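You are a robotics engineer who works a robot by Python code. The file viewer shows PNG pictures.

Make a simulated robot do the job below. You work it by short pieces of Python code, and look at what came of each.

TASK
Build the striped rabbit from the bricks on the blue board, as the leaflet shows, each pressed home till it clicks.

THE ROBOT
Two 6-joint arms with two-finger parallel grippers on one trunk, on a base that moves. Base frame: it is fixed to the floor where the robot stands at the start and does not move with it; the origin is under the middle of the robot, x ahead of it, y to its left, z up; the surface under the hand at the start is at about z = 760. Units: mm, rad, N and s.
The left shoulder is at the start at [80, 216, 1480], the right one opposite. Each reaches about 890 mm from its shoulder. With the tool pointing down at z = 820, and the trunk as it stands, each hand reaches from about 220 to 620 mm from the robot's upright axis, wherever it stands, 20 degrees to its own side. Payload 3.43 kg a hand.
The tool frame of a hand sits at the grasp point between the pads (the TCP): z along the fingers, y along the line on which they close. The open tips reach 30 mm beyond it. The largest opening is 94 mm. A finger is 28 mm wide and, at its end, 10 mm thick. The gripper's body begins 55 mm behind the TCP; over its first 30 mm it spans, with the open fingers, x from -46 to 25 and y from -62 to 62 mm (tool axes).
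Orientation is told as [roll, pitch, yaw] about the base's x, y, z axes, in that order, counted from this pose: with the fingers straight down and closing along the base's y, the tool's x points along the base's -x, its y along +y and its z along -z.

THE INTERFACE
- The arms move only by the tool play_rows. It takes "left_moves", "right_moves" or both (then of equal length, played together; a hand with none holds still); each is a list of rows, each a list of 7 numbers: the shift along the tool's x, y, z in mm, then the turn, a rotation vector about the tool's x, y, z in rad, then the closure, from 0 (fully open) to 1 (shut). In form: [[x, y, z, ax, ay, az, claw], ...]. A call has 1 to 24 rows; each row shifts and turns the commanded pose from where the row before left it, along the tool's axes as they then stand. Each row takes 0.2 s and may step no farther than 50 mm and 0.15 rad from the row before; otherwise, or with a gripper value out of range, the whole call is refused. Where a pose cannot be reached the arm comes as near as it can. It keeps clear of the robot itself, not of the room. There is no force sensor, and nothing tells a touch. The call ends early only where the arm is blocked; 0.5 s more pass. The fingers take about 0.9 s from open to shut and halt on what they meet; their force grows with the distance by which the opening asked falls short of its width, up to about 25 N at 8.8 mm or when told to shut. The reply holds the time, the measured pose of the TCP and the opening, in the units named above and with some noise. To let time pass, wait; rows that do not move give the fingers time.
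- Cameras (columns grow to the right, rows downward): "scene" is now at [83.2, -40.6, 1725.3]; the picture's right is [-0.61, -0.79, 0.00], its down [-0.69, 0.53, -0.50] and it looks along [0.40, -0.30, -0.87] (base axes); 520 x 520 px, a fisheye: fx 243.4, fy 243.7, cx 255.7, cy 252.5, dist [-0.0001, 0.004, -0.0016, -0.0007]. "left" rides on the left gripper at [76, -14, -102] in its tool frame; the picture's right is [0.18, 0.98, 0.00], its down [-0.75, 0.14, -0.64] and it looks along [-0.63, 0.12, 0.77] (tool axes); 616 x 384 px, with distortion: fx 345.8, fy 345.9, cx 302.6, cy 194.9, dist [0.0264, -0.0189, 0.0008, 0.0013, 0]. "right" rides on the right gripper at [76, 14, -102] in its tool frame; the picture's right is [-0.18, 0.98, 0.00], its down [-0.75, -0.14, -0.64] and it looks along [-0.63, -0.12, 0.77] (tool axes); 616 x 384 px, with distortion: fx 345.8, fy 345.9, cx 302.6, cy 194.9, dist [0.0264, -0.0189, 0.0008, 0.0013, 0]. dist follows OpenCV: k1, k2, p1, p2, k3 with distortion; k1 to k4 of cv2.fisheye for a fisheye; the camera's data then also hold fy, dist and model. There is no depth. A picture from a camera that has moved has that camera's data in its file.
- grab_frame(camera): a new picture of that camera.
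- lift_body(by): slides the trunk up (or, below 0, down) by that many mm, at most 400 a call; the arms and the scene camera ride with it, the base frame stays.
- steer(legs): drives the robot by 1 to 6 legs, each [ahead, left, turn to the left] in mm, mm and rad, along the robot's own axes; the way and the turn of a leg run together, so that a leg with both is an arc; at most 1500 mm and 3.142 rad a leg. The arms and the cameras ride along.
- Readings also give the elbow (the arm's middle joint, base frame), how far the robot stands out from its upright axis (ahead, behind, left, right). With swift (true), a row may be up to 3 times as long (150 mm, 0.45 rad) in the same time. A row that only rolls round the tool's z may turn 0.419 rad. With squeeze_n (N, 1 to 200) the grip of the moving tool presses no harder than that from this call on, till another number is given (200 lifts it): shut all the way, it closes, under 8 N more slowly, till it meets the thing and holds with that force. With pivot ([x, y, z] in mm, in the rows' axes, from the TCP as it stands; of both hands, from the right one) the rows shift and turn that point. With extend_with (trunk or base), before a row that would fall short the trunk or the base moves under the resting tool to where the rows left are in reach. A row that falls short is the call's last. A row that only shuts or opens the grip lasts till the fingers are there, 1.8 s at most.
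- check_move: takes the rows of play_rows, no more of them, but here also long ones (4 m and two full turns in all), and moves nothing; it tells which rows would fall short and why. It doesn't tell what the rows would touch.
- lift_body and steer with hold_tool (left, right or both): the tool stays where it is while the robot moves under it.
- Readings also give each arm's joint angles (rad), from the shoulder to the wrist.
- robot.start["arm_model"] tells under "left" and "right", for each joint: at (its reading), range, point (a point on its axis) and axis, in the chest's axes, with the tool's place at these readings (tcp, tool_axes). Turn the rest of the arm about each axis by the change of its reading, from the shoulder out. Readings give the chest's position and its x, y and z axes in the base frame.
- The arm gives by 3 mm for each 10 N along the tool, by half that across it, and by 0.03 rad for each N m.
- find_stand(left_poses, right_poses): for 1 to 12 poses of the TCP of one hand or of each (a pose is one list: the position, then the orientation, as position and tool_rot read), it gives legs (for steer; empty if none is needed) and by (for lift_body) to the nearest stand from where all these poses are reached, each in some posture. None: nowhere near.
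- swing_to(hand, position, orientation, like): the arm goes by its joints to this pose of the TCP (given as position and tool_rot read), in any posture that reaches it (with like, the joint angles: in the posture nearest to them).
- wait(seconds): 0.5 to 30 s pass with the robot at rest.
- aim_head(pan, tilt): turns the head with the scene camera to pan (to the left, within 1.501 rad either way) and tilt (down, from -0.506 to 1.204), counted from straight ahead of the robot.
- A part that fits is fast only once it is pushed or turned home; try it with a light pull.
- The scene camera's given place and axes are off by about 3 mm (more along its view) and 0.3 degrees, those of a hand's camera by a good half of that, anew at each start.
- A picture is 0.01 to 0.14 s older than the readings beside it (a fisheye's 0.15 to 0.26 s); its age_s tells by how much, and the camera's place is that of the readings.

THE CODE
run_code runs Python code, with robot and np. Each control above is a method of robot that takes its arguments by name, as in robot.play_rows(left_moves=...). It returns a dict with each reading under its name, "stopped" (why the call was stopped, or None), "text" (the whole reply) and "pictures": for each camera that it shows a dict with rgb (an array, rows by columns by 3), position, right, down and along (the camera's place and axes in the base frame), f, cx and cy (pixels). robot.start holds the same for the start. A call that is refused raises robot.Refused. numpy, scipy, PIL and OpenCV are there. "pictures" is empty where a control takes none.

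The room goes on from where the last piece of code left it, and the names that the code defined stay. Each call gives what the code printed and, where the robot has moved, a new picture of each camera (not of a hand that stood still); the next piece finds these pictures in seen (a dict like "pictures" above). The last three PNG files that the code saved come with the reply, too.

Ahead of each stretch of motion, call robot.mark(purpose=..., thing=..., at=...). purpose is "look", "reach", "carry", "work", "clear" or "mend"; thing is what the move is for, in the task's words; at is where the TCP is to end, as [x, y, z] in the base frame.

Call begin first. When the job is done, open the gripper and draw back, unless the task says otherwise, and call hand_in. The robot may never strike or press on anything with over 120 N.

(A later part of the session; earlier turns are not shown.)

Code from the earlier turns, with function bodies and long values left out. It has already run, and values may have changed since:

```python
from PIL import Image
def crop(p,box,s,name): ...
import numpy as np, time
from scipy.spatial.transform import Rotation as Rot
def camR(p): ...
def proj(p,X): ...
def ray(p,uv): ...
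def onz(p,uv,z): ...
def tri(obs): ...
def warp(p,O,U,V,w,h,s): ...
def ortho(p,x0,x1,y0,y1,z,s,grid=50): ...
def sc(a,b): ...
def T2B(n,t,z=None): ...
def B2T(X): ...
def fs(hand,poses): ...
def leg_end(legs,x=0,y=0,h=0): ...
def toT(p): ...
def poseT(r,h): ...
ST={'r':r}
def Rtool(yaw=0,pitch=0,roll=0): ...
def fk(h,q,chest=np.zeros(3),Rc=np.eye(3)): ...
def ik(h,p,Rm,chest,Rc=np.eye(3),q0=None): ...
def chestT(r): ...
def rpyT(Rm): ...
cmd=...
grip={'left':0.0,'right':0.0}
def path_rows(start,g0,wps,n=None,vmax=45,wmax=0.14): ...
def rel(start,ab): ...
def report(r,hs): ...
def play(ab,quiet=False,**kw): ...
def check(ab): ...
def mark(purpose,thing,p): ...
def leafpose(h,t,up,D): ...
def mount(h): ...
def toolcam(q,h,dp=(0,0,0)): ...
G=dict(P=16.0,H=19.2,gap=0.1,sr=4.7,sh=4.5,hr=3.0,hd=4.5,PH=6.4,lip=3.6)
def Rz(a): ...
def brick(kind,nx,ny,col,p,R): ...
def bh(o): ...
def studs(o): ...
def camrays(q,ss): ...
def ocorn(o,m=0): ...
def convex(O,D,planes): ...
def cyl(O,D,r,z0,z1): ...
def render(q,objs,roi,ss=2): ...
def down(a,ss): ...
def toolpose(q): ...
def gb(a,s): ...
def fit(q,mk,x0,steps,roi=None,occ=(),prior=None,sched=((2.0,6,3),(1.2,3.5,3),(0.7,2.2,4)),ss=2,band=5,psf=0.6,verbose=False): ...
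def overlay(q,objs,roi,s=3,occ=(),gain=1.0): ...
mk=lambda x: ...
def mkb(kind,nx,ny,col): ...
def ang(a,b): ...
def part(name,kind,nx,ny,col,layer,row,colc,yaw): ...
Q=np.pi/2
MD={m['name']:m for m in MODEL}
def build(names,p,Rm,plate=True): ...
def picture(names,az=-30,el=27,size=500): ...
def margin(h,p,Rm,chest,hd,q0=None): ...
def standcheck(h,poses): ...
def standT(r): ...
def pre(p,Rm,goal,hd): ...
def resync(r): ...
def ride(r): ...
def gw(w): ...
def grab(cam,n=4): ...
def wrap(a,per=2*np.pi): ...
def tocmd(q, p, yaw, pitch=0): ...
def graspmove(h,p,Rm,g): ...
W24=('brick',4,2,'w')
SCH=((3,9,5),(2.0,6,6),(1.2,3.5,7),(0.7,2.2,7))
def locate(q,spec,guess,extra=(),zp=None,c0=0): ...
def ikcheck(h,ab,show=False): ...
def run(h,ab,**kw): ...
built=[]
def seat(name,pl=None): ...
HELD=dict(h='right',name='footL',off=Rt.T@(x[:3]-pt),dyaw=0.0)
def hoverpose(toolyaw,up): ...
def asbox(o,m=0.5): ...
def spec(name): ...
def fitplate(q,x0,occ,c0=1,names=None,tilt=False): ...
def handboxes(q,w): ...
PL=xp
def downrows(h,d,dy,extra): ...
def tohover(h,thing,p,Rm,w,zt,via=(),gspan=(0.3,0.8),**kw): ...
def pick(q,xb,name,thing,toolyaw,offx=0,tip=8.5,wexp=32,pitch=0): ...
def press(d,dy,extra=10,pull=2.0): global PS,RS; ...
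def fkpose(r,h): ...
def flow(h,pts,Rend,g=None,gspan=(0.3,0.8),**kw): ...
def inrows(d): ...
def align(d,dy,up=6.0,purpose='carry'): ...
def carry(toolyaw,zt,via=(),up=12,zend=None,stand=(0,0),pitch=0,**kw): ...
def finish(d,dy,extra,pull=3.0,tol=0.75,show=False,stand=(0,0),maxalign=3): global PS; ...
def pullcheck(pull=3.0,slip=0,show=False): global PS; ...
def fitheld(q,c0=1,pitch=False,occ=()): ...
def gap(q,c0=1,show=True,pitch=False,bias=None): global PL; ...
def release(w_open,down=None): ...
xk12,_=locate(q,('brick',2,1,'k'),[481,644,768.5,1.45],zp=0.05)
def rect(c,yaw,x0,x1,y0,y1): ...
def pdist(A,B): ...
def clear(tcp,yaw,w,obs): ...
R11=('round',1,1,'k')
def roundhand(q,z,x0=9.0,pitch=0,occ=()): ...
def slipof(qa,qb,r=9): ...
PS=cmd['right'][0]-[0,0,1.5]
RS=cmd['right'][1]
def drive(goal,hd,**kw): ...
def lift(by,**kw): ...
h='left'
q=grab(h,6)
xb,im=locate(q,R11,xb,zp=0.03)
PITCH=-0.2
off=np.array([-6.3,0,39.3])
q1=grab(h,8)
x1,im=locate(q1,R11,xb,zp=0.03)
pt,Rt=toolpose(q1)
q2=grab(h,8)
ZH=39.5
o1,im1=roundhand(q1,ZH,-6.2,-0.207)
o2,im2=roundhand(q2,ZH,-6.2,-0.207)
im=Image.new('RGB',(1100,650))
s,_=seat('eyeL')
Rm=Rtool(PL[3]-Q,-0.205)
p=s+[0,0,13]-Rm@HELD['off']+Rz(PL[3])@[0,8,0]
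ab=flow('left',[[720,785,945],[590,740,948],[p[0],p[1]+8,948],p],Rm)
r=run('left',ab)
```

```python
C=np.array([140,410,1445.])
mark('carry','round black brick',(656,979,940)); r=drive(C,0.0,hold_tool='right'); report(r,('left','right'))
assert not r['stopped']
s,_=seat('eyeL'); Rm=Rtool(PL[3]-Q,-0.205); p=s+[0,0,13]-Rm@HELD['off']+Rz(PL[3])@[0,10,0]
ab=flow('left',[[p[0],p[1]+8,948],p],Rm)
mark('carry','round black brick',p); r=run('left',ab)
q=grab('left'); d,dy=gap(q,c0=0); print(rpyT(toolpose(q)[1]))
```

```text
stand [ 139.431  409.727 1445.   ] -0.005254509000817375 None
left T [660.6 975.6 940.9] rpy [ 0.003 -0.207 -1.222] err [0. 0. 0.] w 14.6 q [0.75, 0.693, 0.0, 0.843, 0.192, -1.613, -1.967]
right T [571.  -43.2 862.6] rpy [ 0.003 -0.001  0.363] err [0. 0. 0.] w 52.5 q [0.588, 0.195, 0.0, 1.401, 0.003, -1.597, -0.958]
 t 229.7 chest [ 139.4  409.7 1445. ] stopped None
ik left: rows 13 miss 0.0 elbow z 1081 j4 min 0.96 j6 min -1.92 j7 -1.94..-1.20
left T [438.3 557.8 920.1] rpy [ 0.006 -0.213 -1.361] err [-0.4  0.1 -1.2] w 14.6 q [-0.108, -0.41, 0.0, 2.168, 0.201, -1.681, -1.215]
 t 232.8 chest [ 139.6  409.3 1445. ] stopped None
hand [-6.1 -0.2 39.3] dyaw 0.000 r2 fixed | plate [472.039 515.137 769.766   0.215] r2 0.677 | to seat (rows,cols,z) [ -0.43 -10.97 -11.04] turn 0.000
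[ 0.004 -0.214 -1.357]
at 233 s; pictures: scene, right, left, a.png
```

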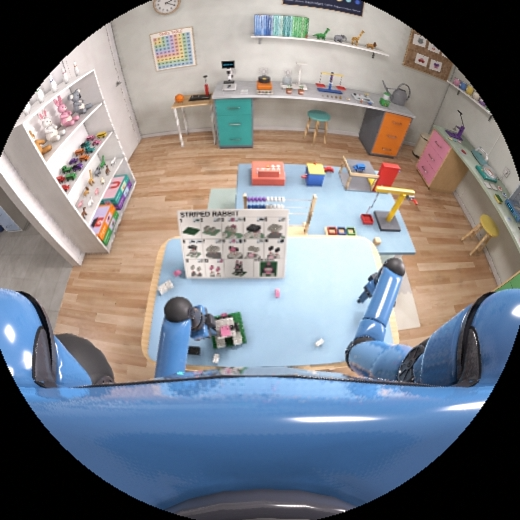

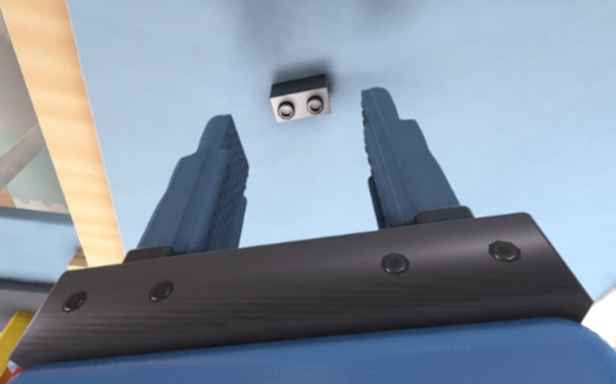

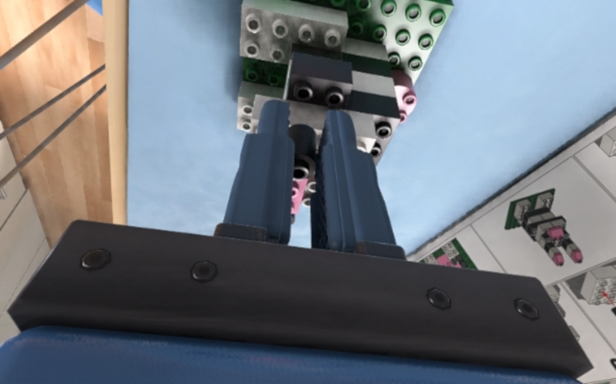

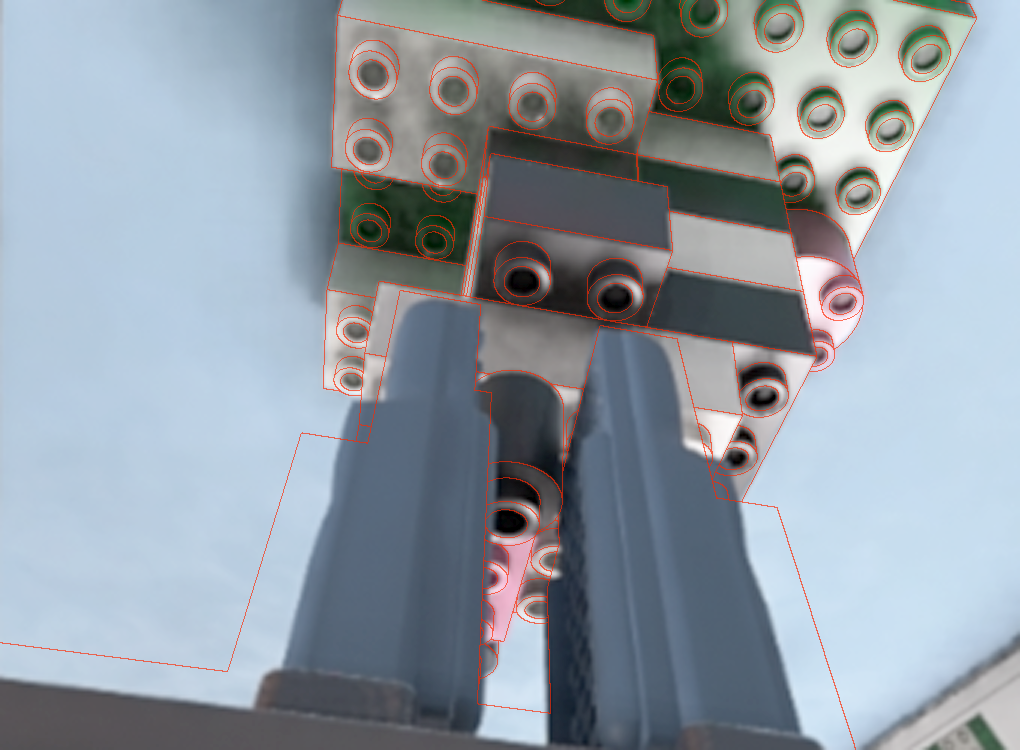

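```python
def tiltcheck(q):
    pt,Rt=toolpose(q); o=brick(*spec(HELD['name']),pt+Rt@HELD['off'],Rz(rpyT(Rt)[2]+HELD['dyaw'])); G['gam']=.7
    x,inf,_=fitplate(q,PL,handboxes(q,q['w']+2)+[asbox(o,1)],c0=3,tilt=True); G['gam']=1
    s=x[:3]+Rot.from_rotvec([x[4],x[5],0]).as_matrix()@Rz(x[3])@MD[HELD['name']]['c']
    print('with free tilt',x[4:],inf['r2'],inf['sd'][4:],'to seat',inrows(s-o['p'])); return s-o['p']
def align(d,dy,up=6.0,purpose='carry',dp=0):
    h=HELD['h']; p0,Ra=cmd[h]; e=rpyT(Ra); Rm=Rtool(e[2]+dy,e[1]+dp,e[0]); off=HELD['off']
    ps=p0+Ra@off+d-Rm@off+[0,0,up]
    mark(purpose,HELD['thing'],ps); return play({h:path_rows(cmd[h],1,[(ps,Rm,1,8)])},quiet=True)
q0=q; d2=tiltcheck(q)
align((d+d2)/2+Rz(PL[3])@[0,0.3,0],0,6.0,dp=0.006); q=grab('left'); d,dy=gap(q,c0=0,show=False); d2=tiltcheck(q); print(rpyT(toolpose(q)[1]))
```

```text
with free tilt [0.003 0.003] 0.687 [0.001 0.   ] to seat [ -0.236 -11.262 -11.13 ]
hand [-6.1 -0.2 39.3] dyaw 0.000 r2 fixed | plate [472.273 515.806 769.306   0.212] r2 0.65 | to seat (rows,cols,z) [-0.4  -0.02 -6.65] turn 0.000
with free tilt [0.006 0.002] 0.67 [0.001 0.   ] to seat [-0.266 -0.478 -6.911]
[ 0.008 -0.202 -1.36 ]
at 234 s; pictures: scene, left
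```

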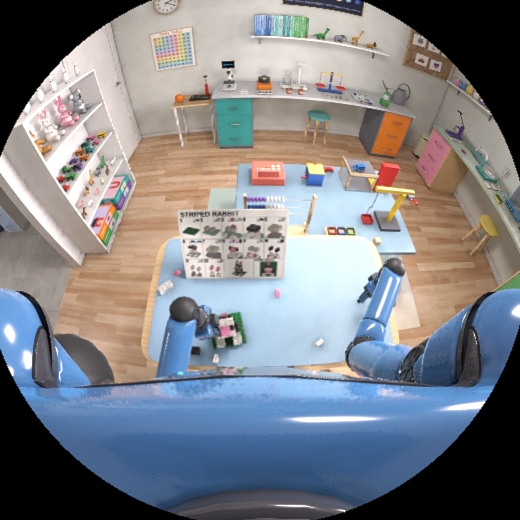

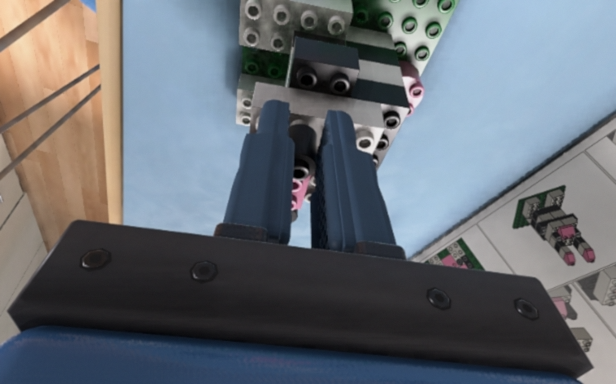

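```python
def enter(d,dy):
    h=HELD['h']; align(d*[0.7,0.7,1],dy*0.7,1.3,'work'); q=grab(h); d,dy=gap(q,c0=0,show=False); return q,d,dy
def presshome(extra,side=(0,0),z0=1.3):
    global PS,RS
    h=HELD['h']; PS=cmd[h][0]-[0,0,z0]; RS=cmd[h][1]
    mark('work',HELD['thing'],PS); play({h:path_rows(cmd[h],1,[(PS-[0,0,extra]+Rz(PL[3])@[side[0],side[1],0],RS,1,2.8)])},quiet=True)
    q=grab(h); d,dy=gap(q,c0=0,show=False); return q,d,dy
q,d,dy=enter((d+d2)/2,0); d2=tiltcheck(q)
if -d[2]<3.3:
    q,d,dy=presshome(6.5); d2=tiltcheck(q); slipof(q0,q,7)
```

```text
hand [-6.1 -0.2 39.3] dyaw 0.000 r2 fixed | plate [472.018 515.014 769.648   0.212] r2 0.652 | to seat (rows,cols,z) [ 0.15  0.8  -2.56] turn 0.000
with free tilt [ 0.004 -0.001] 0.664 [0.001 0.   ] to seat [ 0.113  0.433 -2.808]
hand [-6.1 -0.2 39.3] dyaw 0.000 r2 fixed | plate [472.371 515.298 767.833   0.215] r2 0.648 | to seat (rows,cols,z) [-0.03  0.82  0.39] turn 0.000
with free tilt [0.005 0.003] 0.667 [0.001 0.   ] to seat [0.136 0.456 0.275]
slide in the pads (mm, match) [(0.0, 1.0)]
at 235 s; pictures: scene, left
```

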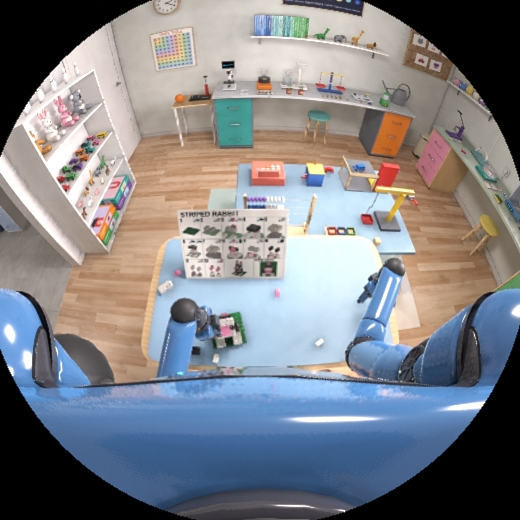

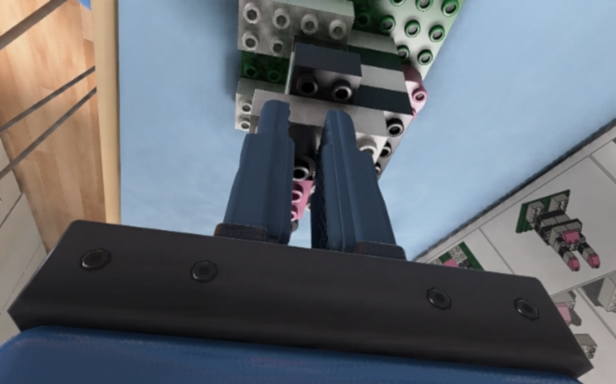

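```python
q,d,dy=pullcheck(pull=1.8); sl=slipof(q0,q,7)
assert -d[2]+sl<0.8
release(26,down=0.3)
x0=np.array([645,794,768.3,2.213-np.pi])
c0=cmd['left'][0]; p=np.array([643,792,862.])
ab=flow('left',[[c0[0],c0[1]+3,945],[540,700,930],p],Rtool(x0[3]+Q),g=gw(80),gspan=(0.4,1),rot=(0.15,0.97))
mark('reach','white 2x4 brick',p); r=run('left',ab)
q=grab('left'); xb,im=locate(q,W24,x0); im.save('b.png')
```

```text
hand [-6.1 -0.2 39.3] dyaw 0.000 r2 fixed | plate [471.659 515.667 772.491   0.211] r2 0.448 | to seat (rows,cols,z) [-0.66  2.66  1.32] turn 0.000
pulled: gap -1.32, model lifted 3.4
slide in the pads (mm, match) [(0.0, 1.0)]
opened to 26.5
ik left: rows 19 miss 0.0 elbow z 1081 j4 min 1.27 j6 min -1.79 j7 -1.23..0.27
left T [643.1 791.8 863.5] rpy [-0.003 -0.001  0.643] err [ 0.1 -0.2  1.5] w 79.8 q [0.386, 0.281, 0.0, 1.286, 0.002, -1.566, 0.264]
 t 241.1 chest [ 139.6  408.2 1444.8] stopped None
found [646.46  787.69  769.193  -0.925] r2 0.817 sd [0.032 0.03  0.091 0.001]
at 241 s; pictures: scene, left, b.png
```

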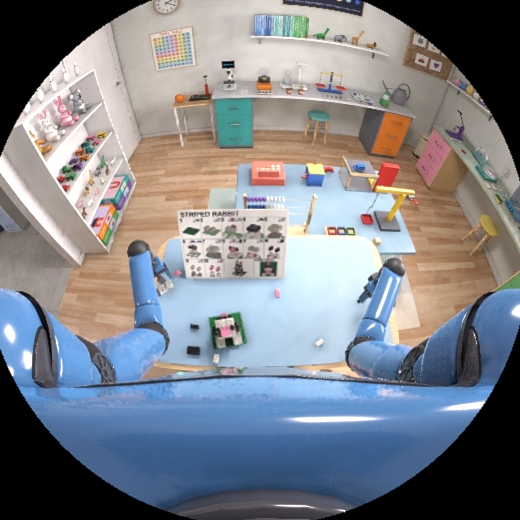

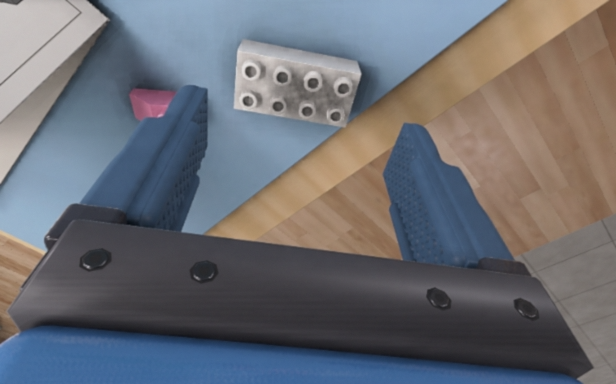

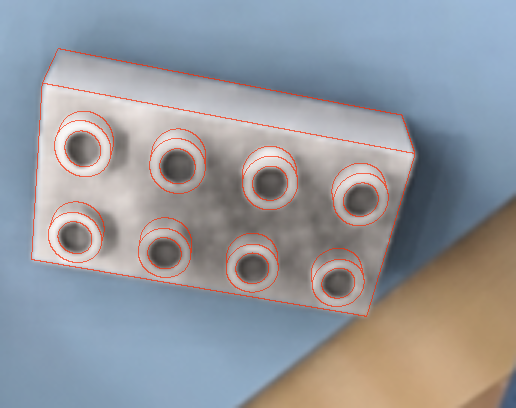

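```python
qW3=q; PL=np.array([472.2,515.3,768.7,0.213])
pick(q,xb,'head','white 2x4 brick',xb[3]+Q,offx=1.5,tip=10,wexp=64)
qg=grab('left'); G['gam']=1.3; xh,ih,oh=fitheld(qg,0); G['gam']=1; pt,Rt=toolpose(qg); print('in hand on the board',Rt.T@(xh[:3]-pt),xh,ih['r2'])
HELD['off']=Rt.T@(xh[:3]-pt)
carry(PL[3],945,z0=900,up=13,zend=955,stand=(7,0))
q=grab('left',6); d,dy=gap(q,c0=0)
```

```text
ik left: rows 6 miss 0.0 elbow z 1109 j4 min 1.02 j6 min -1.50 j7 0.27..0.27
left T [645.6 788.4 809.1] rpy [-0.002 -0.001  0.641] err [-1.4 -1.3  1.6] w 62.6 q [0.377, 0.33, 0.0, 1.04, 0.002, -1.367, 0.271]
 t 243.5 chest [ 139.6  408.2 1444.8] stopped None
in hand on the board [-0.196 -0.04  41.336] [648.116 788.95  766.917  -0.924   0.   ] 0.633
ik left: rows 12 miss 0.0 elbow z 1081 j4 min 1.10 j6 min -1.92 j7 0.24..0.60
left T [478.1 516.8 927. ] rpy [-0.002 -0.002  0.216] err [-0.8  0.   1.6] w 62.6 q [-0.389, -0.204, 0.0, 2.049, 0.0, -1.841, 0.609]
 t 246.3 chest [ 139.9  408.3 1444.8] stopped None
hand [ 0.86 -0.24 39.58] dyaw -1.568 r2 0.609 | plate [473.36  512.966 769.123   0.212] r2 0.674 | to seat (rows,cols,z) [ -6.78  -0.84 -17.08] turn -0.006
at 246 s; pictures: scene, left, a.png
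```

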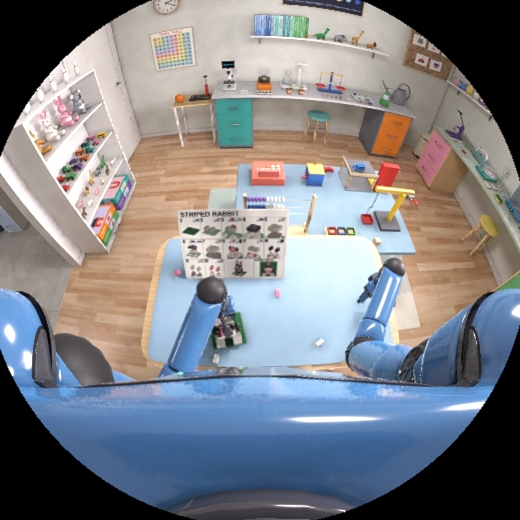

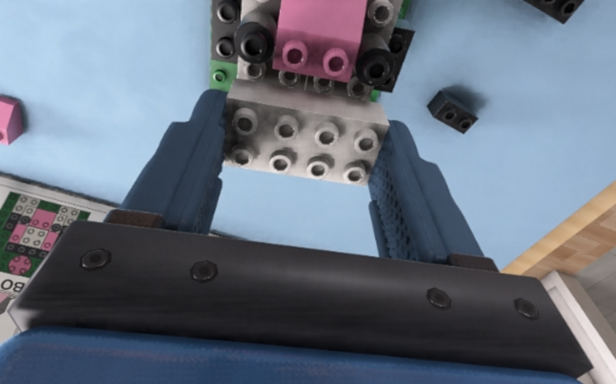

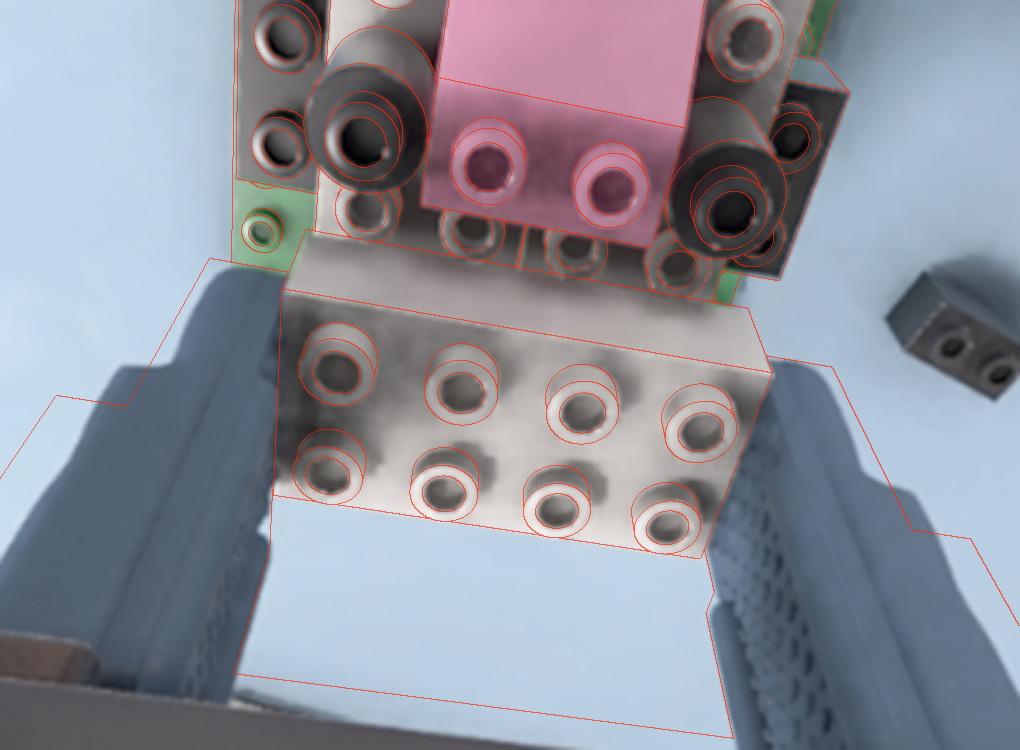

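```python
def heights(q,names,extra=()):
    objs=build(built,PL[:3],Rz(PL[3])); out={}
    for n in names:
        i=built.index(n)+1; o=objs[i]; c=proj(q,ocorn(o,3)); roi=(int(max(c[:,0].min()-6,0)),int(max(c[:,1].min()-6,0)),int(min(c[:,0].max()+6,616)),int(min(c[:,1].max()+6,384)))
        if roi[2]-roi[0]<12 or roi[3]-roi[1]<12: continue
        def mk(x):
            oo=dict(o); oo['p']=o['p']+[0,0,x[0]]; return objs[:i]+[oo]+objs[i+1:]
        G['gam']=.6; x,inf=fit(q,mk,[1.0],[.5],roi=roi,occ=handboxes(q,q['w']+2)+list(extra),prior=[4],sched=SCH[1:]); G['gam']=1; out[n]=(round(float(x[0]),2),float(inf['sd'][0]))
    print('proud by',out)
pt,Rt=toolpose(q); heights(q,['eyeL','eyeR','nose'],[asbox(brick(*W24,pt+Rt@HELD['off'],Rz(rpyT(Rt)[2]+HELD['dyaw'])))])
def finish2(d,dy,extra,pull=3.0,stand=(0,0),q0=None):
    global PS
    h=HELD['h']; so=Rz(PL[3])@[stand[0],stand[1],0]
    align(d+so,dy,6.0); q=grab(h); d,dy=gap(q,c0=0,show=False)
    if np.hypot(*d[:2])>0.95 or abs(dy)>0.02:
        align(d*[.8,.8,1],dy,5.5); q=grab(h); d,dy=gap(q,c0=0,show=False)
    assert np.hypot(*d[:2])<1.2
    z0=HELD['off'][2]
    q,d,dy=enter(d,dy)
    if -d[2]>3.3: raise RuntimeError('not entered')
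    q,d,dy=presshome(extra); sl=slipof(q0,q,7) if HELD.get('fixed') else z0-HELD['off'][2]
    g=-d[2]+(sl if HELD.get('fixed') else 0); print('pressed: slip %.2f gap %.2f'%(sl,g))
    if g>1.0: raise RuntimeError('not home')
    if HELD.get('fixed'): HELD['off']=HELD['off']-[0,0,sl]
    return pullcheck(pull,sl)
q,d,dy=finish2(d,dy,11,stand=(0.3,0))
```

```text
proud by {'eyeL': (0.62, 0.105), 'eyeR': (-0.55, 0.094), 'nose': (0.54, 0.04)}
hand [ 0.97 -0.3  39.44] dyaw -1.569 r2 0.67 | plate [473.446 513.858 767.578   0.213] r2 0.71 | to seat (rows,cols,z) [ 0.08  0.84 -5.59] turn 0.006
hand [ 0.73 -0.28 39.72] dyaw -1.570 r2 0.684 | plate [472.671 513.21  768.778   0.214] r2 0.703 | to seat (rows,cols,z) [ 0.11  0.27 -3.14] turn 0.002
hand [ 1.1  -0.23 38.31] dyaw -1.570 r2 0.714 | plate [472.407 512.642 769.509   0.214] r2 0.695 | to seat (rows,cols,z) [ 0.27  0.22 -0.12] turn -0.000
pressed: slip 1.13 gap 0.12
hand [ 0.72 -0.26 38.33] dyaw -1.572 r2 0.725 | plate [472.581 515.121 769.698   0.215] r2 0.647 | to seat (rows,cols,z) [-0.14  0.25  0.4 ] turn 0.002
pulled: gap -0.40, model lifted 0.6
at 250 s; pictures: scene, left
```

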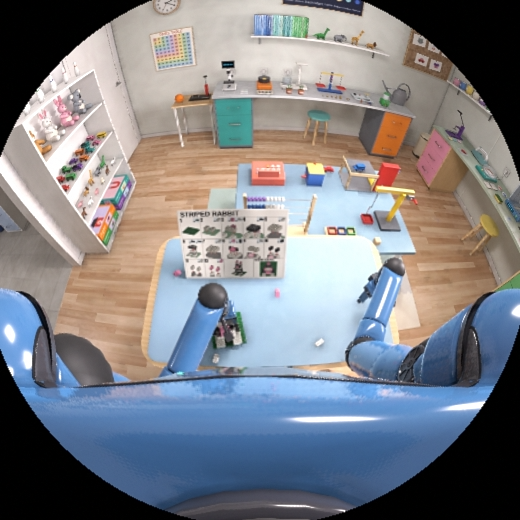

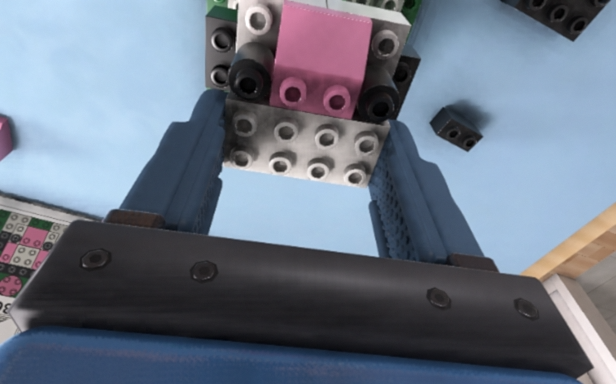

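```python
release(74,down=0.3)
K12=('brick',2,1,'k'); x0=xk12.copy()
r=tohover('left','black 1x2 brick',(x0[0]-2,x0[1]+1,862),Rtool(x0[3]-Q),50,948,via=[(478,640,945)],gspan=(0.5,1))
q=grab('left'); G['gam']=.4; xb,im=locate(q,K12,x0,zp=0.05); G['gam']=1; im.save('b.png')
```

```text
opened to 73.6
ik left: rows 7 miss 0.0 elbow z 1082 j4 min 1.90 j6 min -1.91 j7 -0.17..0.61
left T [478.  644.  861.9] rpy [-0.006  0.    -0.091] err [ 0.4 -0.3 -0.1] w 49.5 q [0.089, -0.272, 0.0, 1.904, 0.005, -1.63, -0.176]
 t 252.4 chest [ 139.3  407.8 1443.6] stopped None
found [480.342 641.102 768.43    1.475] r2 0.712 sd [0.036 0.035 0.049 0.003]
at 252 s; pictures: scene, left, b.png
```

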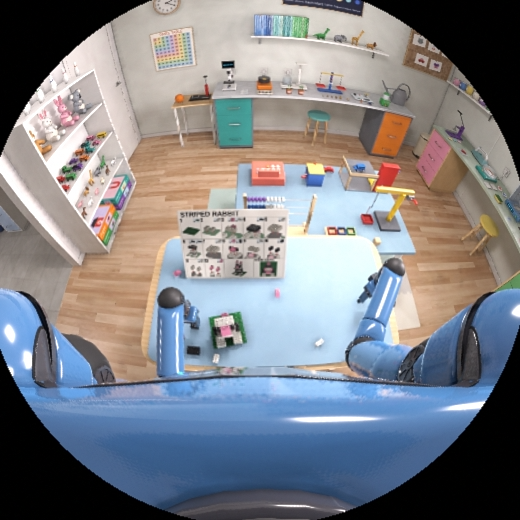

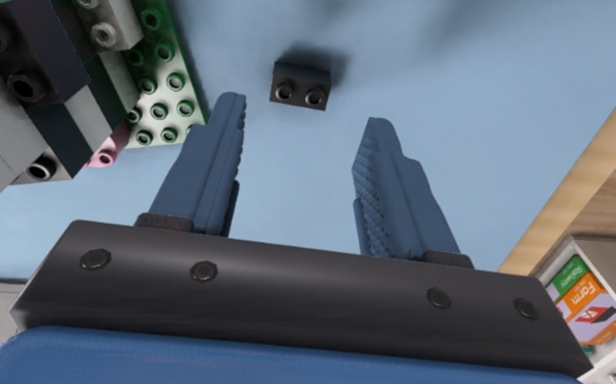

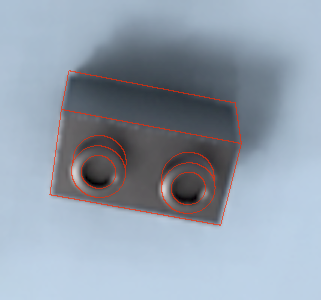

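```python
TZ={'left':768.4,'right':769.2}
def inhand(pitch=0,x0=None,dz=0):
    h=HELD['h']; q=grab(h,8); pt,Rt=toolpose(q); zt=0.6*pt[2]+0.4*poseT(ST['r'],h)[0][2]
    Rn=Rtool(0,pitch); off=HELD['off'].copy(); tc=toolcam(q,h); tc['cam']=h; sp=spec(HELD['name'])
    H_=zt-TZ[h]+dz   # the brick's bottom lies this far under the TCP
    def pos(x): return np.array([x[0],x[1],(-H_-Rn[2,0]*x[0])/Rn[2,2]])
    mk=lambda x:[brick(*sp,pos(x),Rn.T@Rz(x[2]))]; G['gam']=dict(w=1.3,k=.4,p=1)[sp[3]]; best=None
    for dx in(-1.5,0,1.5):
        x,inf=fit(tc,mk,[off[0]+dx,0,HELD['dyaw']],[.3,.3,.03],occ=handboxes(tc,q['w']+3),prior=[3,1,.005],sched=SCH[2:],band=3)
        if best is None or inf['r2']>best[1]['r2']: best=x,inf
    x,inf=best; mk2=lambda x:[brick(*sp,x[:3],Rn.T@Rz(x[3]))]
    xf,inf2=fit(tc,mk2,[*pos(x),x[2]],[.3,.3,.5,.03],occ=handboxes(tc,q['w']+3),prior=[3,1,3,.005],sched=SCH[2:],band=3); G['gam']=1
    print('in hand',pos(x),'r2',inf['r2'],'| free depth',xf,inf2['r2'])
    HELD.update(off=pos(x),dyaw=x[2],fixed=True,bias=0); overlay(tc,mk(x),inf['roi'],4,gain=1.6).save('b.png'); return q
pick(q,xb,'e7L','black 1x2 brick',xb[3]-Q,offx=0.5,tip=9,wexp=32)
q0=inhand()
carry(PL[3]+Q,955,z0=950,up=12,zend=958,rot=(0.25,0.9))
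q=grab('left'); d,dy=gap(q,c0=0)
```

```text
ik left: rows 6 miss 0.0 elbow z 1083 j4 min 1.71 j6 min -1.58 j7 -0.17..-0.17
left T [478.3 641.5 807.2] rpy [-0.004  0.    -0.091] err [-0.2 -0.8  0.5] w 30.3 q [0.079, -0.248, 0.0, 1.709, 0.005, -1.457, -0.164]
 t 254.6 chest [ 139.2  407.8 1443.6] stopped None
in hand [ 0.201 -0.234 38.633] r2 0.551 | free depth [-1.061  0.012 40.53   1.572] 0.591
ik left: rows 22 miss 0.0 elbow z 1083 j4 min 1.73 j6 min -1.93 j7 -0.17..2.11
left T [466.6 539.7 941.2] rpy [-0.007  0.005  1.782] err [-0.6  1.   0.3] w 30.3 q [-0.326, -0.253, 0.0, 2.136, 0.0, -1.873, 2.115]
 t 259.3 chest [ 139.3  408.  1443.6] stopped None
hand [ 0.2  -0.23 38.63] dyaw 1.571 r2 fixed | plate [474.23  511.679 769.671   0.214] r2 0.768 | to seat (rows,cols,z) [ -0.82  -2.23 -12.58] turn 0.001
at 259 s; pictures: scene, left, b.png, a.png
```

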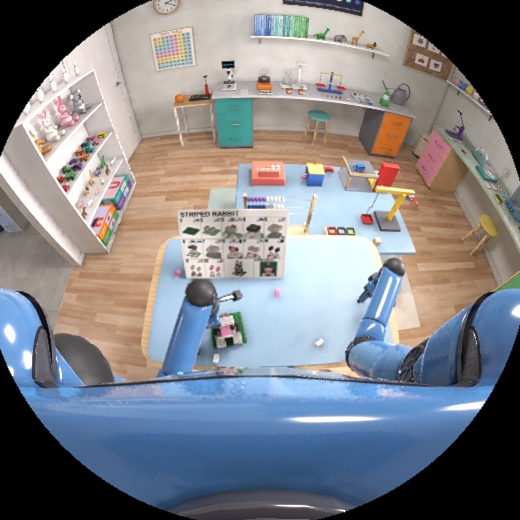

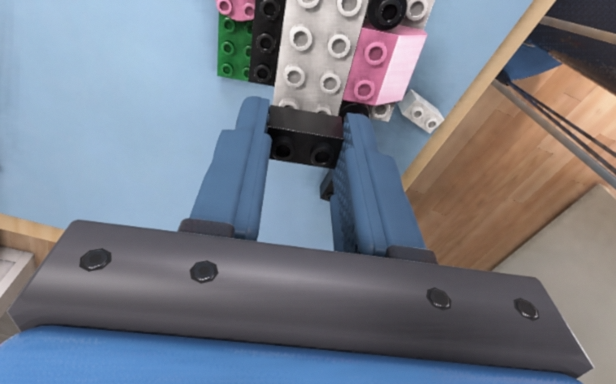

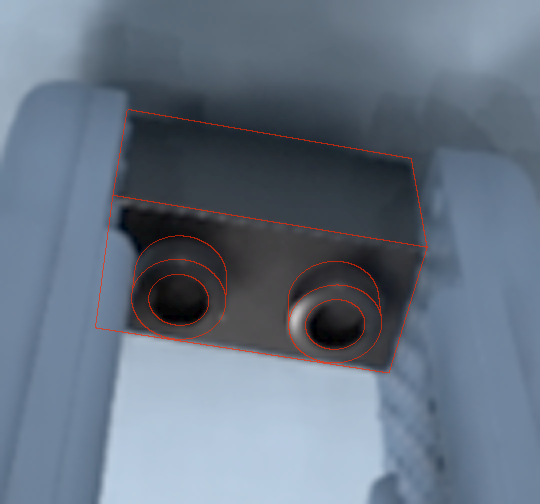

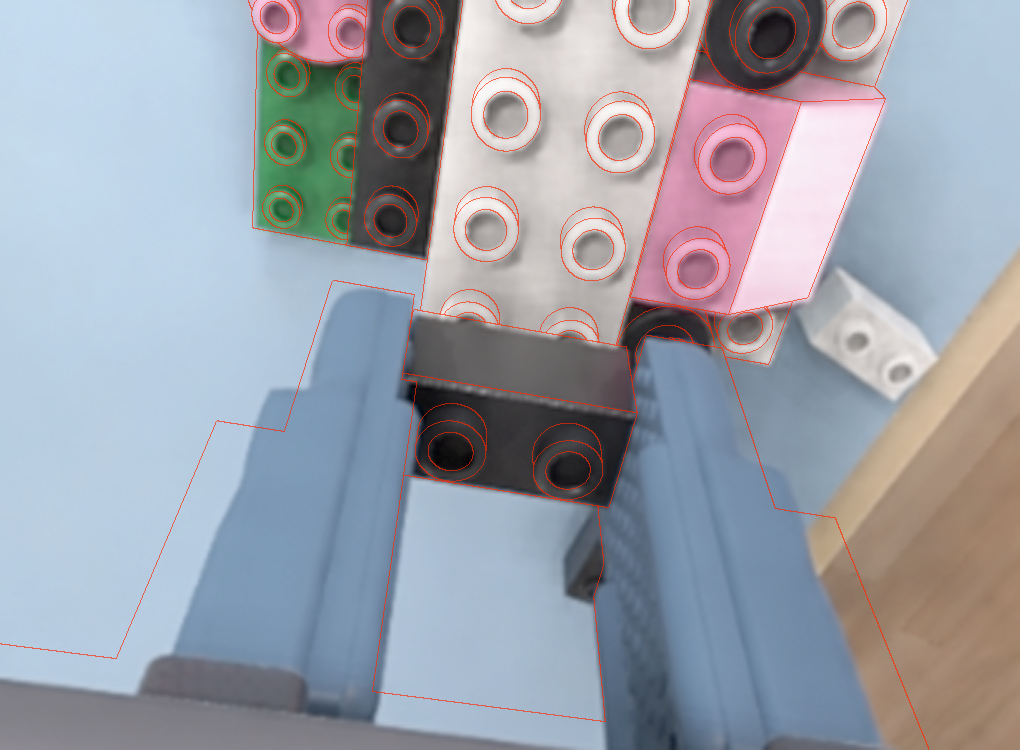

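```python
q0=q
q,d,dy=finish2(d,dy,7.5,pull=2.2,q0=q0)
```

```text
hand [ 0.2  -0.23 38.63] dyaw 1.571 r2 fixed | plate [473.908 512.99  768.639   0.211] r2 0.754 | to seat (rows,cols,z) [ 0.35 -0.61 -5.06] turn -0.007
hand [ 0.2  -0.23 38.63] dyaw 1.571 r2 fixed | plate [474.017 511.068 768.903   0.217] r2 0.778 | to seat (rows,cols,z) [-0.11 -0.09 -3.24] turn 0.005
hand [ 0.2  -0.23 38.63] dyaw 1.571 r2 fixed | plate [473.605 512.524 768.89    0.216] r2 0.75 | to seat (rows,cols,z) [-0.03 -0.11 -0.09] turn 0.003
slide in the pads (mm, match) [(0.0, 0.99), (0.0, 1.0)]
pressed: slip 0.00 gap 0.09
hand [ 0.2  -0.23 38.63] dyaw 1.571 r2 fixed | plate [473.879 511.494 770.655   0.217] r2 0.645 | to seat (rows,cols,z) [-0.12  0.01 -1.31] turn 0.005
pulled: gap 1.31, model lifted 1.6
at 262 s; pictures: scene, left
```

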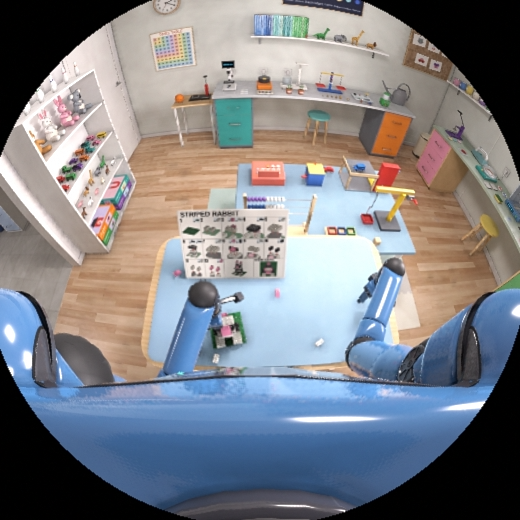

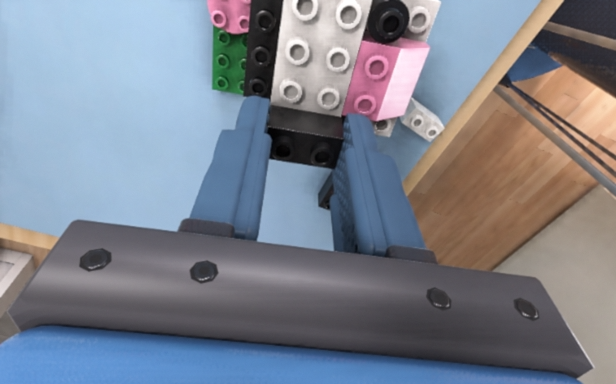

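```python
def tiltcheck(q,c0=1):
    pt,Rt=toolpose(q); o=brick(*spec(HELD['name']),pt+Rt@HELD['off'],Rz(rpyT(Rt)[2]+HELD['dyaw'])); G['gam']=.7
    x,inf,_=fitplate(q,PL,handboxes(q,q['w']+2)+[asbox(o,1)],c0=c0,tilt=True); G['gam']=1
    s=x[:3]+Rot.from_rotvec([x[4],x[5],0]).as_matrix()@Rz(x[3])@MD[HELD['name']]['c']
    print('with free tilt',x,inf['r2'],'to seat',inrows(s-o['p'])); return s-o['p']
d2=tiltcheck(q); slipof(q0,q,7)
```

```text
with free tilt [471.017 516.044 771.302   0.207   0.04    0.025] 0.714 to seat [ 0.288 -0.316  0.254]
slide in the pads (mm, match) [(0.0, 1.0), (0.0, 1.0)]
at 262 s; pictures: none, as the robot has not moved
```

```python
def pullcheck(pull=1.6,slip=0,show=False):
    global PS,PL
    h=HELD['h']; PS=PS-[0,0,max(slip,0)]; pl=PL.copy()
    mark('work',HELD['thing'],PS); play({h:path_rows(cmd[h],1,[(PS+[0,0,pull],RS,1,8)])},quiet=True)
    q=grab(h); d,dy=gap(q,c0=0,show=show); d=tiltcheck(q); print('pulled: gap %.2f'%(-d[2])); PL=pl
    return q,d,dy
tc=toolcam(q,'left'); print('rail ends',[ (lambda d_:tc['position']+d_*(25-tc['position'][0])/d_[0])(ray(tc,uv)[0]) for uv in((74,221),(541,279),(9,312),(592,365))])
PL=np.array([473.8,512,768.7,0.215])
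release(44,down=0.3)
W12=('brick',2,1,'w'); x0=np.array([358.5,550,768.4,-0.197])
r=tohover('left','white 1x2 brick',(x0[0]-3,x0[1],862),Rtool(x0[3]),38,965,via=[(365,550,955)],gspan=(0.6,1),rot=(0.1,0.9))
q=grab('left'); xb,im=locate(q,W12,x0,zp=0.05); im.save('b.png')
```

```text
rail ends [array([ 25.   , -46.433, -57.44 ]), array([ 25.   ,  46.393, -57.287]), array([ 25.   , -46.361, -75.571]), array([ 25.  ,  45.65, -75.16])]
opened to 44.9
ik left: rows 19 miss 0.0 elbow z 1083 j4 min 2.09 j6 min -1.94 j7 0.30..2.12
left T [355.7 549.6 861.5] rpy [-0.007 -0.005 -0.196] err [ 0.2 -0.4 -0.5] w 37.3 q [-0.489, -0.564, 0.0, 2.087, 0.005, -1.518, 0.297]
 t 267.4 chest [ 138.5  409.3 1444.2] stopped None
found [361.068 549.98  768.401  -0.198] r2 0.904 sd [0.03  0.019 0.048 0.002]
at 267 s; pictures: scene, left, b.png
```

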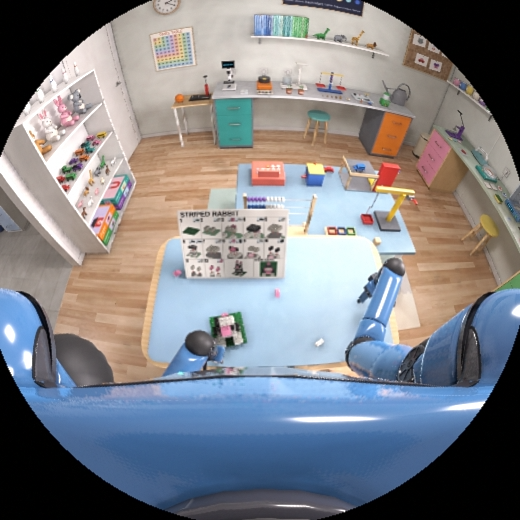

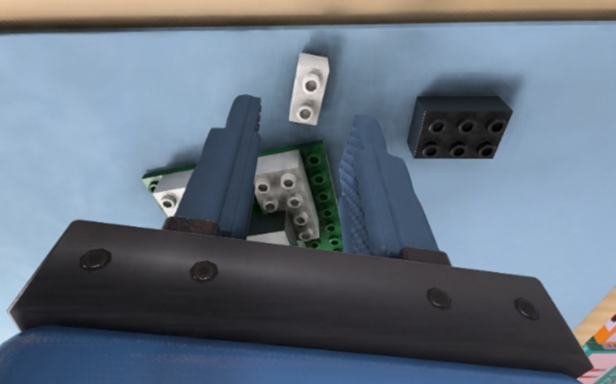

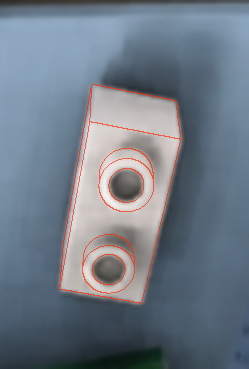

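```python
pick(q,xb,'e8L','white 1x2 brick',xb[3],offx=1.0,tip=9,wexp=16)
q0=inhand(); Image.open('b.png').save('c.png')
HL=dict(HELD); c0=cmd['left'][0]; p=np.array([410,735,965.])
ab=flow('left',[[c0[0]-3,c0[1]+3,880],[365,660,940],p],Rtool(PL[3]),rot=(0.4,1))
mark('carry','white 1x2 brick',p); r=run('left',ab)
q=grab('right'); G['gam']=.4; xb,im=locate(q,K12,[580.5,-41.5,769.2,1.948],zp=0.05); G['gam']=1; im.save('a.png')
```

```text
ik left: rows 6 miss 0.0 elbow z 1111 j4 min 1.89 j6 min -1.48 j7 0.28..0.29
left T [360.  551.4 806.9] rpy [-0.006 -0.004 -0.195] err [ 0.9 -0.5  0.1] w 14.4 q [-0.468, -0.52, 0.0, 1.89, 0.005, -1.365, 0.276]
 t 269.5 chest [ 138.5  409.2 1444.2] stopped None
in hand [ 1.71  -0.36  38.019] r2 0.81 | free depth [ 1.189 -0.211 39.177 -0.003] 0.808
ik left: rows 9 miss 0.0 elbow z 1091 j4 min 1.95 j6 min -1.94 j7 -0.31..0.28
left hand would fall short: row 6, 7, 8, 9 (row 6: the arm would meet the robot's body; short by 4.0 mm and 0.017 rad; no clear posture reaches the last pose from here; it does with the base 0.0 mm ahead and 100.0 to the left; it does with the tool turned by [0.209, -0.157, 0.0] rad about the base axes; with extend_with the robot looks for a place from which the rows are in reach)
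Traceback (most recent call last):
  File "code97", line 6, in <module>
    mark('carry','white 1x2 brick',p); r=run('left',ab)
                                         ~~~^^^^^^^^^^^
  File "code22", line 36, in run
    if not(ok and 'every row' in c['text']): print(c['text']); raise RuntimeError('not in reach')
                                                               ^^^^^^^^^^^^^^^^^^^^^^^^^^^^^^^^^^
RuntimeError: not in reach
at 270 s; pictures: scene, left, b.png, c.png
```

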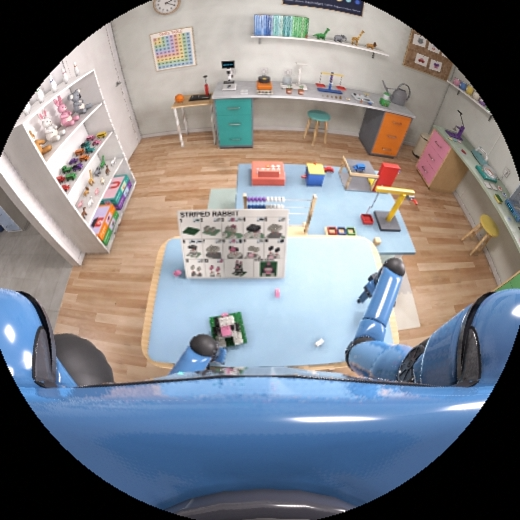

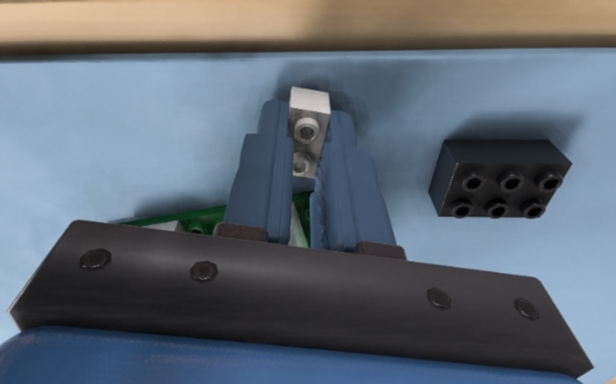

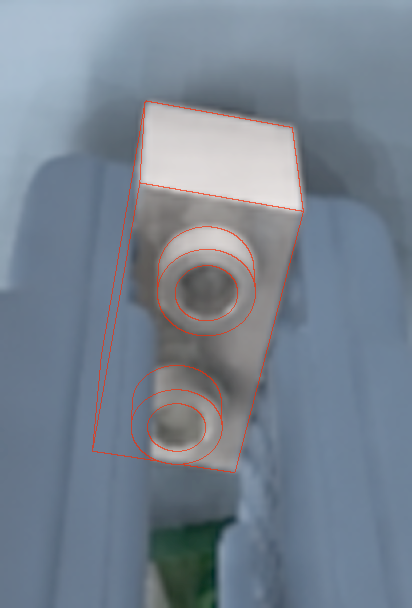

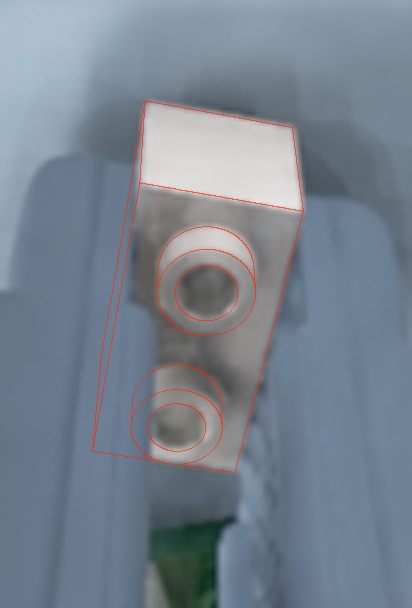

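```python
HELD['off']=np.array([1.45,-0.29,38.6]); HL=dict(HELD)
p=np.array([520,745,965.])
ab=flow('left',[[c0[0]-2,c0[1]+2,885],[400,622,945],p],Rtool(PL[3]),rot=(0.4,1))
mark('carry','white 1x2 brick',p); r=run('left',ab)
qpk=grab('left',6)
q=grab('right'); G['gam']=.4; xb,im=locate(q,K12,[580.5,-41.5,769.2,1.948],zp=0.05); G['gam']=1; im.save('a.png')
```

```text
ik left: rows 10 miss 0.0 elbow z 1080 j4 min 1.95 j6 min -1.97 j7 -0.20..0.28
left T [520.  746.3 967. ] rpy [-0.005 -0.007  0.212] err [0.  1.3 2. ] w 14.4 q [0.398, -0.059, 0.0, 2.037, 0.007, -1.97, -0.175]
 t 271.9 chest [ 138.7  409.3 1444.2] stopped None
found [580.435 -42.544 769.192   1.948] r2 0.863 sd [0.03  0.029 0.049 0.002]
at 272 s; pictures: scene, left, a.png
```

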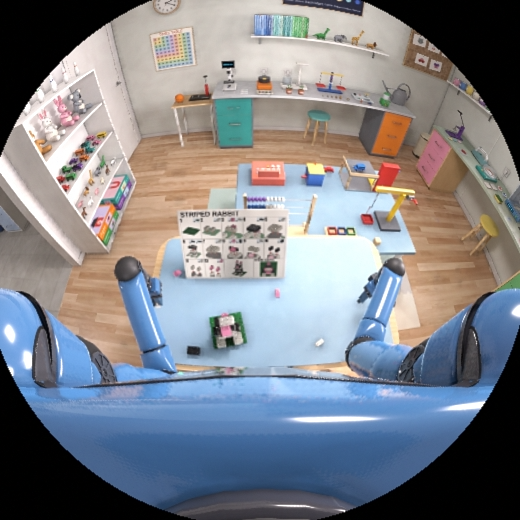

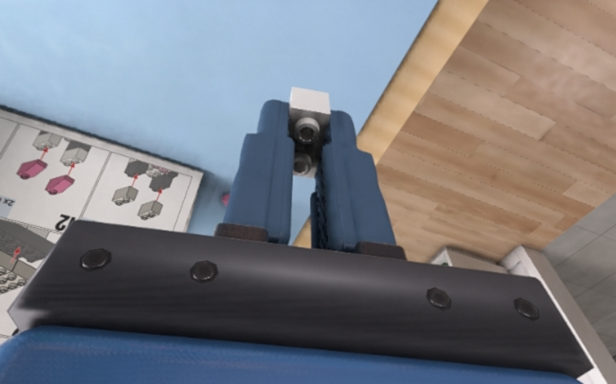

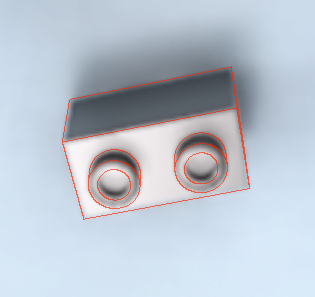

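```python
pick(q,xb,'e7R','black 1x2 brick',xb[3]-Q,offx=1.0,tip=9,wexp=32)
q0=inhand()
carry(PL[3]-Q,955,z0=880,up=12,zend=960,via=[(520,260,945)])
q=grab('right'); d,dy=gap(q,c0=0)
```

```text
ik right: rows 6 miss 0.0 elbow z 1098 j4 min 1.15 j6 min -1.54 j7 -0.95..-0.95
right T [580.6 -43.2 807.8] rpy [ 0.002 -0.002  0.379] err [-0.4 -1.7 -0.4] w 30.5 q [0.572, 0.251, 0.0, 1.152, 0.003, -1.403, -0.958]
 t 274.3 chest [ 138.6  409.1 1444.2] stopped None
in hand [ 0.362 -0.237 38.971] r2 0.546 | free depth [-0.452 -0.381 40.426  1.575] 0.554
ik right: rows 17 miss 0.0 elbow z 1080 j4 min 1.22 j6 min -1.93 j7 -0.95..2.20
right T [477.1 486.  944.1] rpy [ 0.005  0.003 -1.351] err [-2.2 -2.3  2.8] w 30.5 q [-0.853, 0.11, 0.0, 1.765, 0.0, -1.869, 2.203]
 t 278.3 chest [ 138.5  409.2 1444.2] stopped None
hand [ 0.36 -0.24 38.97] dyaw 1.575 r2 fixed | plate [471.914 513.88  768.727   0.217] r2 0.641 | to seat (rows,cols,z) [  0.19   2.71 -14.03] turn -0.005
at 278 s; pictures: scene, right, b.png, a.png
```

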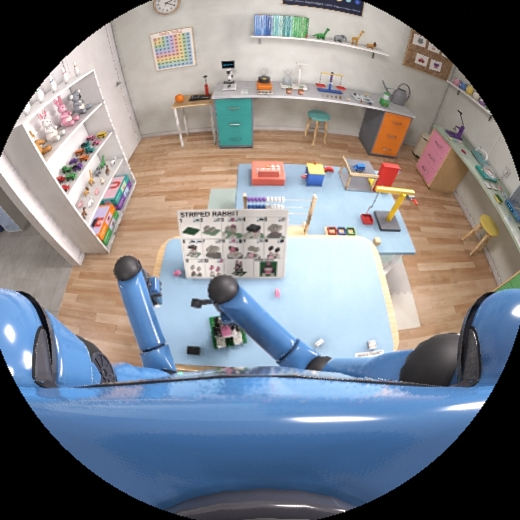

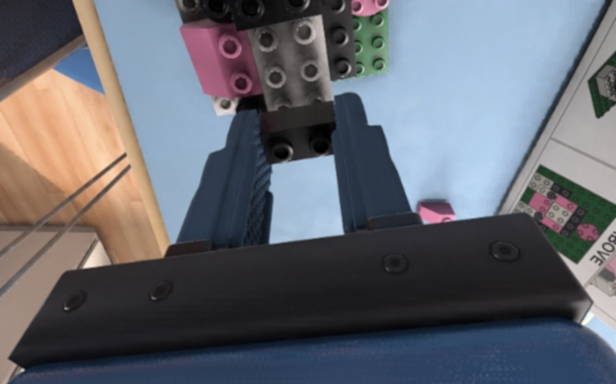

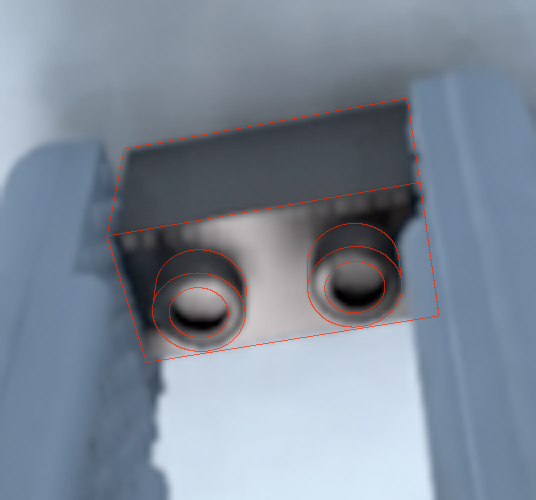

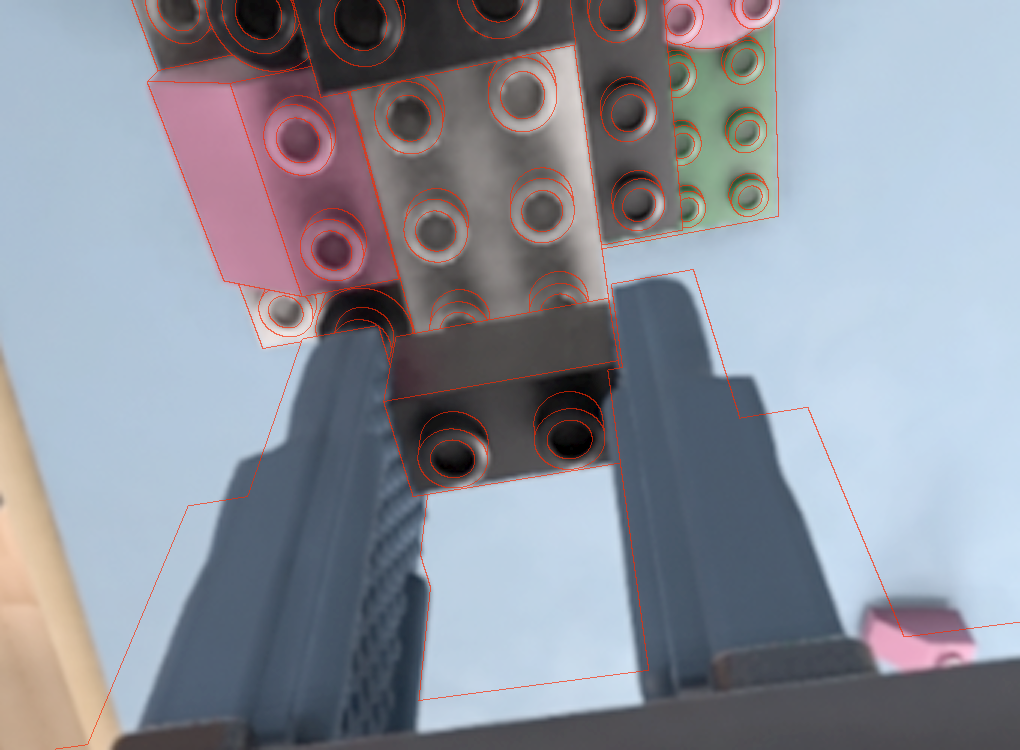

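```python
HELD['off'][1]=-0.1; q0=q
q,d,dy=finish2(d,dy,7.5,pull=1.8,q0=q0)
```

```text
hand [ 0.36 -0.1  38.97] dyaw 1.575 r2 fixed | plate [471.661 513.411 769.46    0.215] r2 0.589 | to seat (rows,cols,z) [-0.2  -0.24 -5.55] turn -0.006
hand [ 0.36 -0.1  38.97] dyaw 1.575 r2 fixed | plate [471.359 514.219 769.222   0.216] r2 0.589 | to seat (rows,cols,z) [-0.33 -0.24 -3.95] turn 0.002
Traceback (most recent call last):
  File "code100", line 3, in <module>
    q,d,dy=finish2(d,dy,7.5,pull=1.8,q0=q0)
           ~~~~~~~^^^^^^^^^^^^^^^^^^^^^^^^^
  File "code91", line 21, in finish2
    if -d[2]>3.3: raise RuntimeError('not entered')
                  ^^^^^^^^^^^^^^^^^^^^^^^^^^^^^^^^^
RuntimeError: not entered
at 280 s; pictures: scene, right
```

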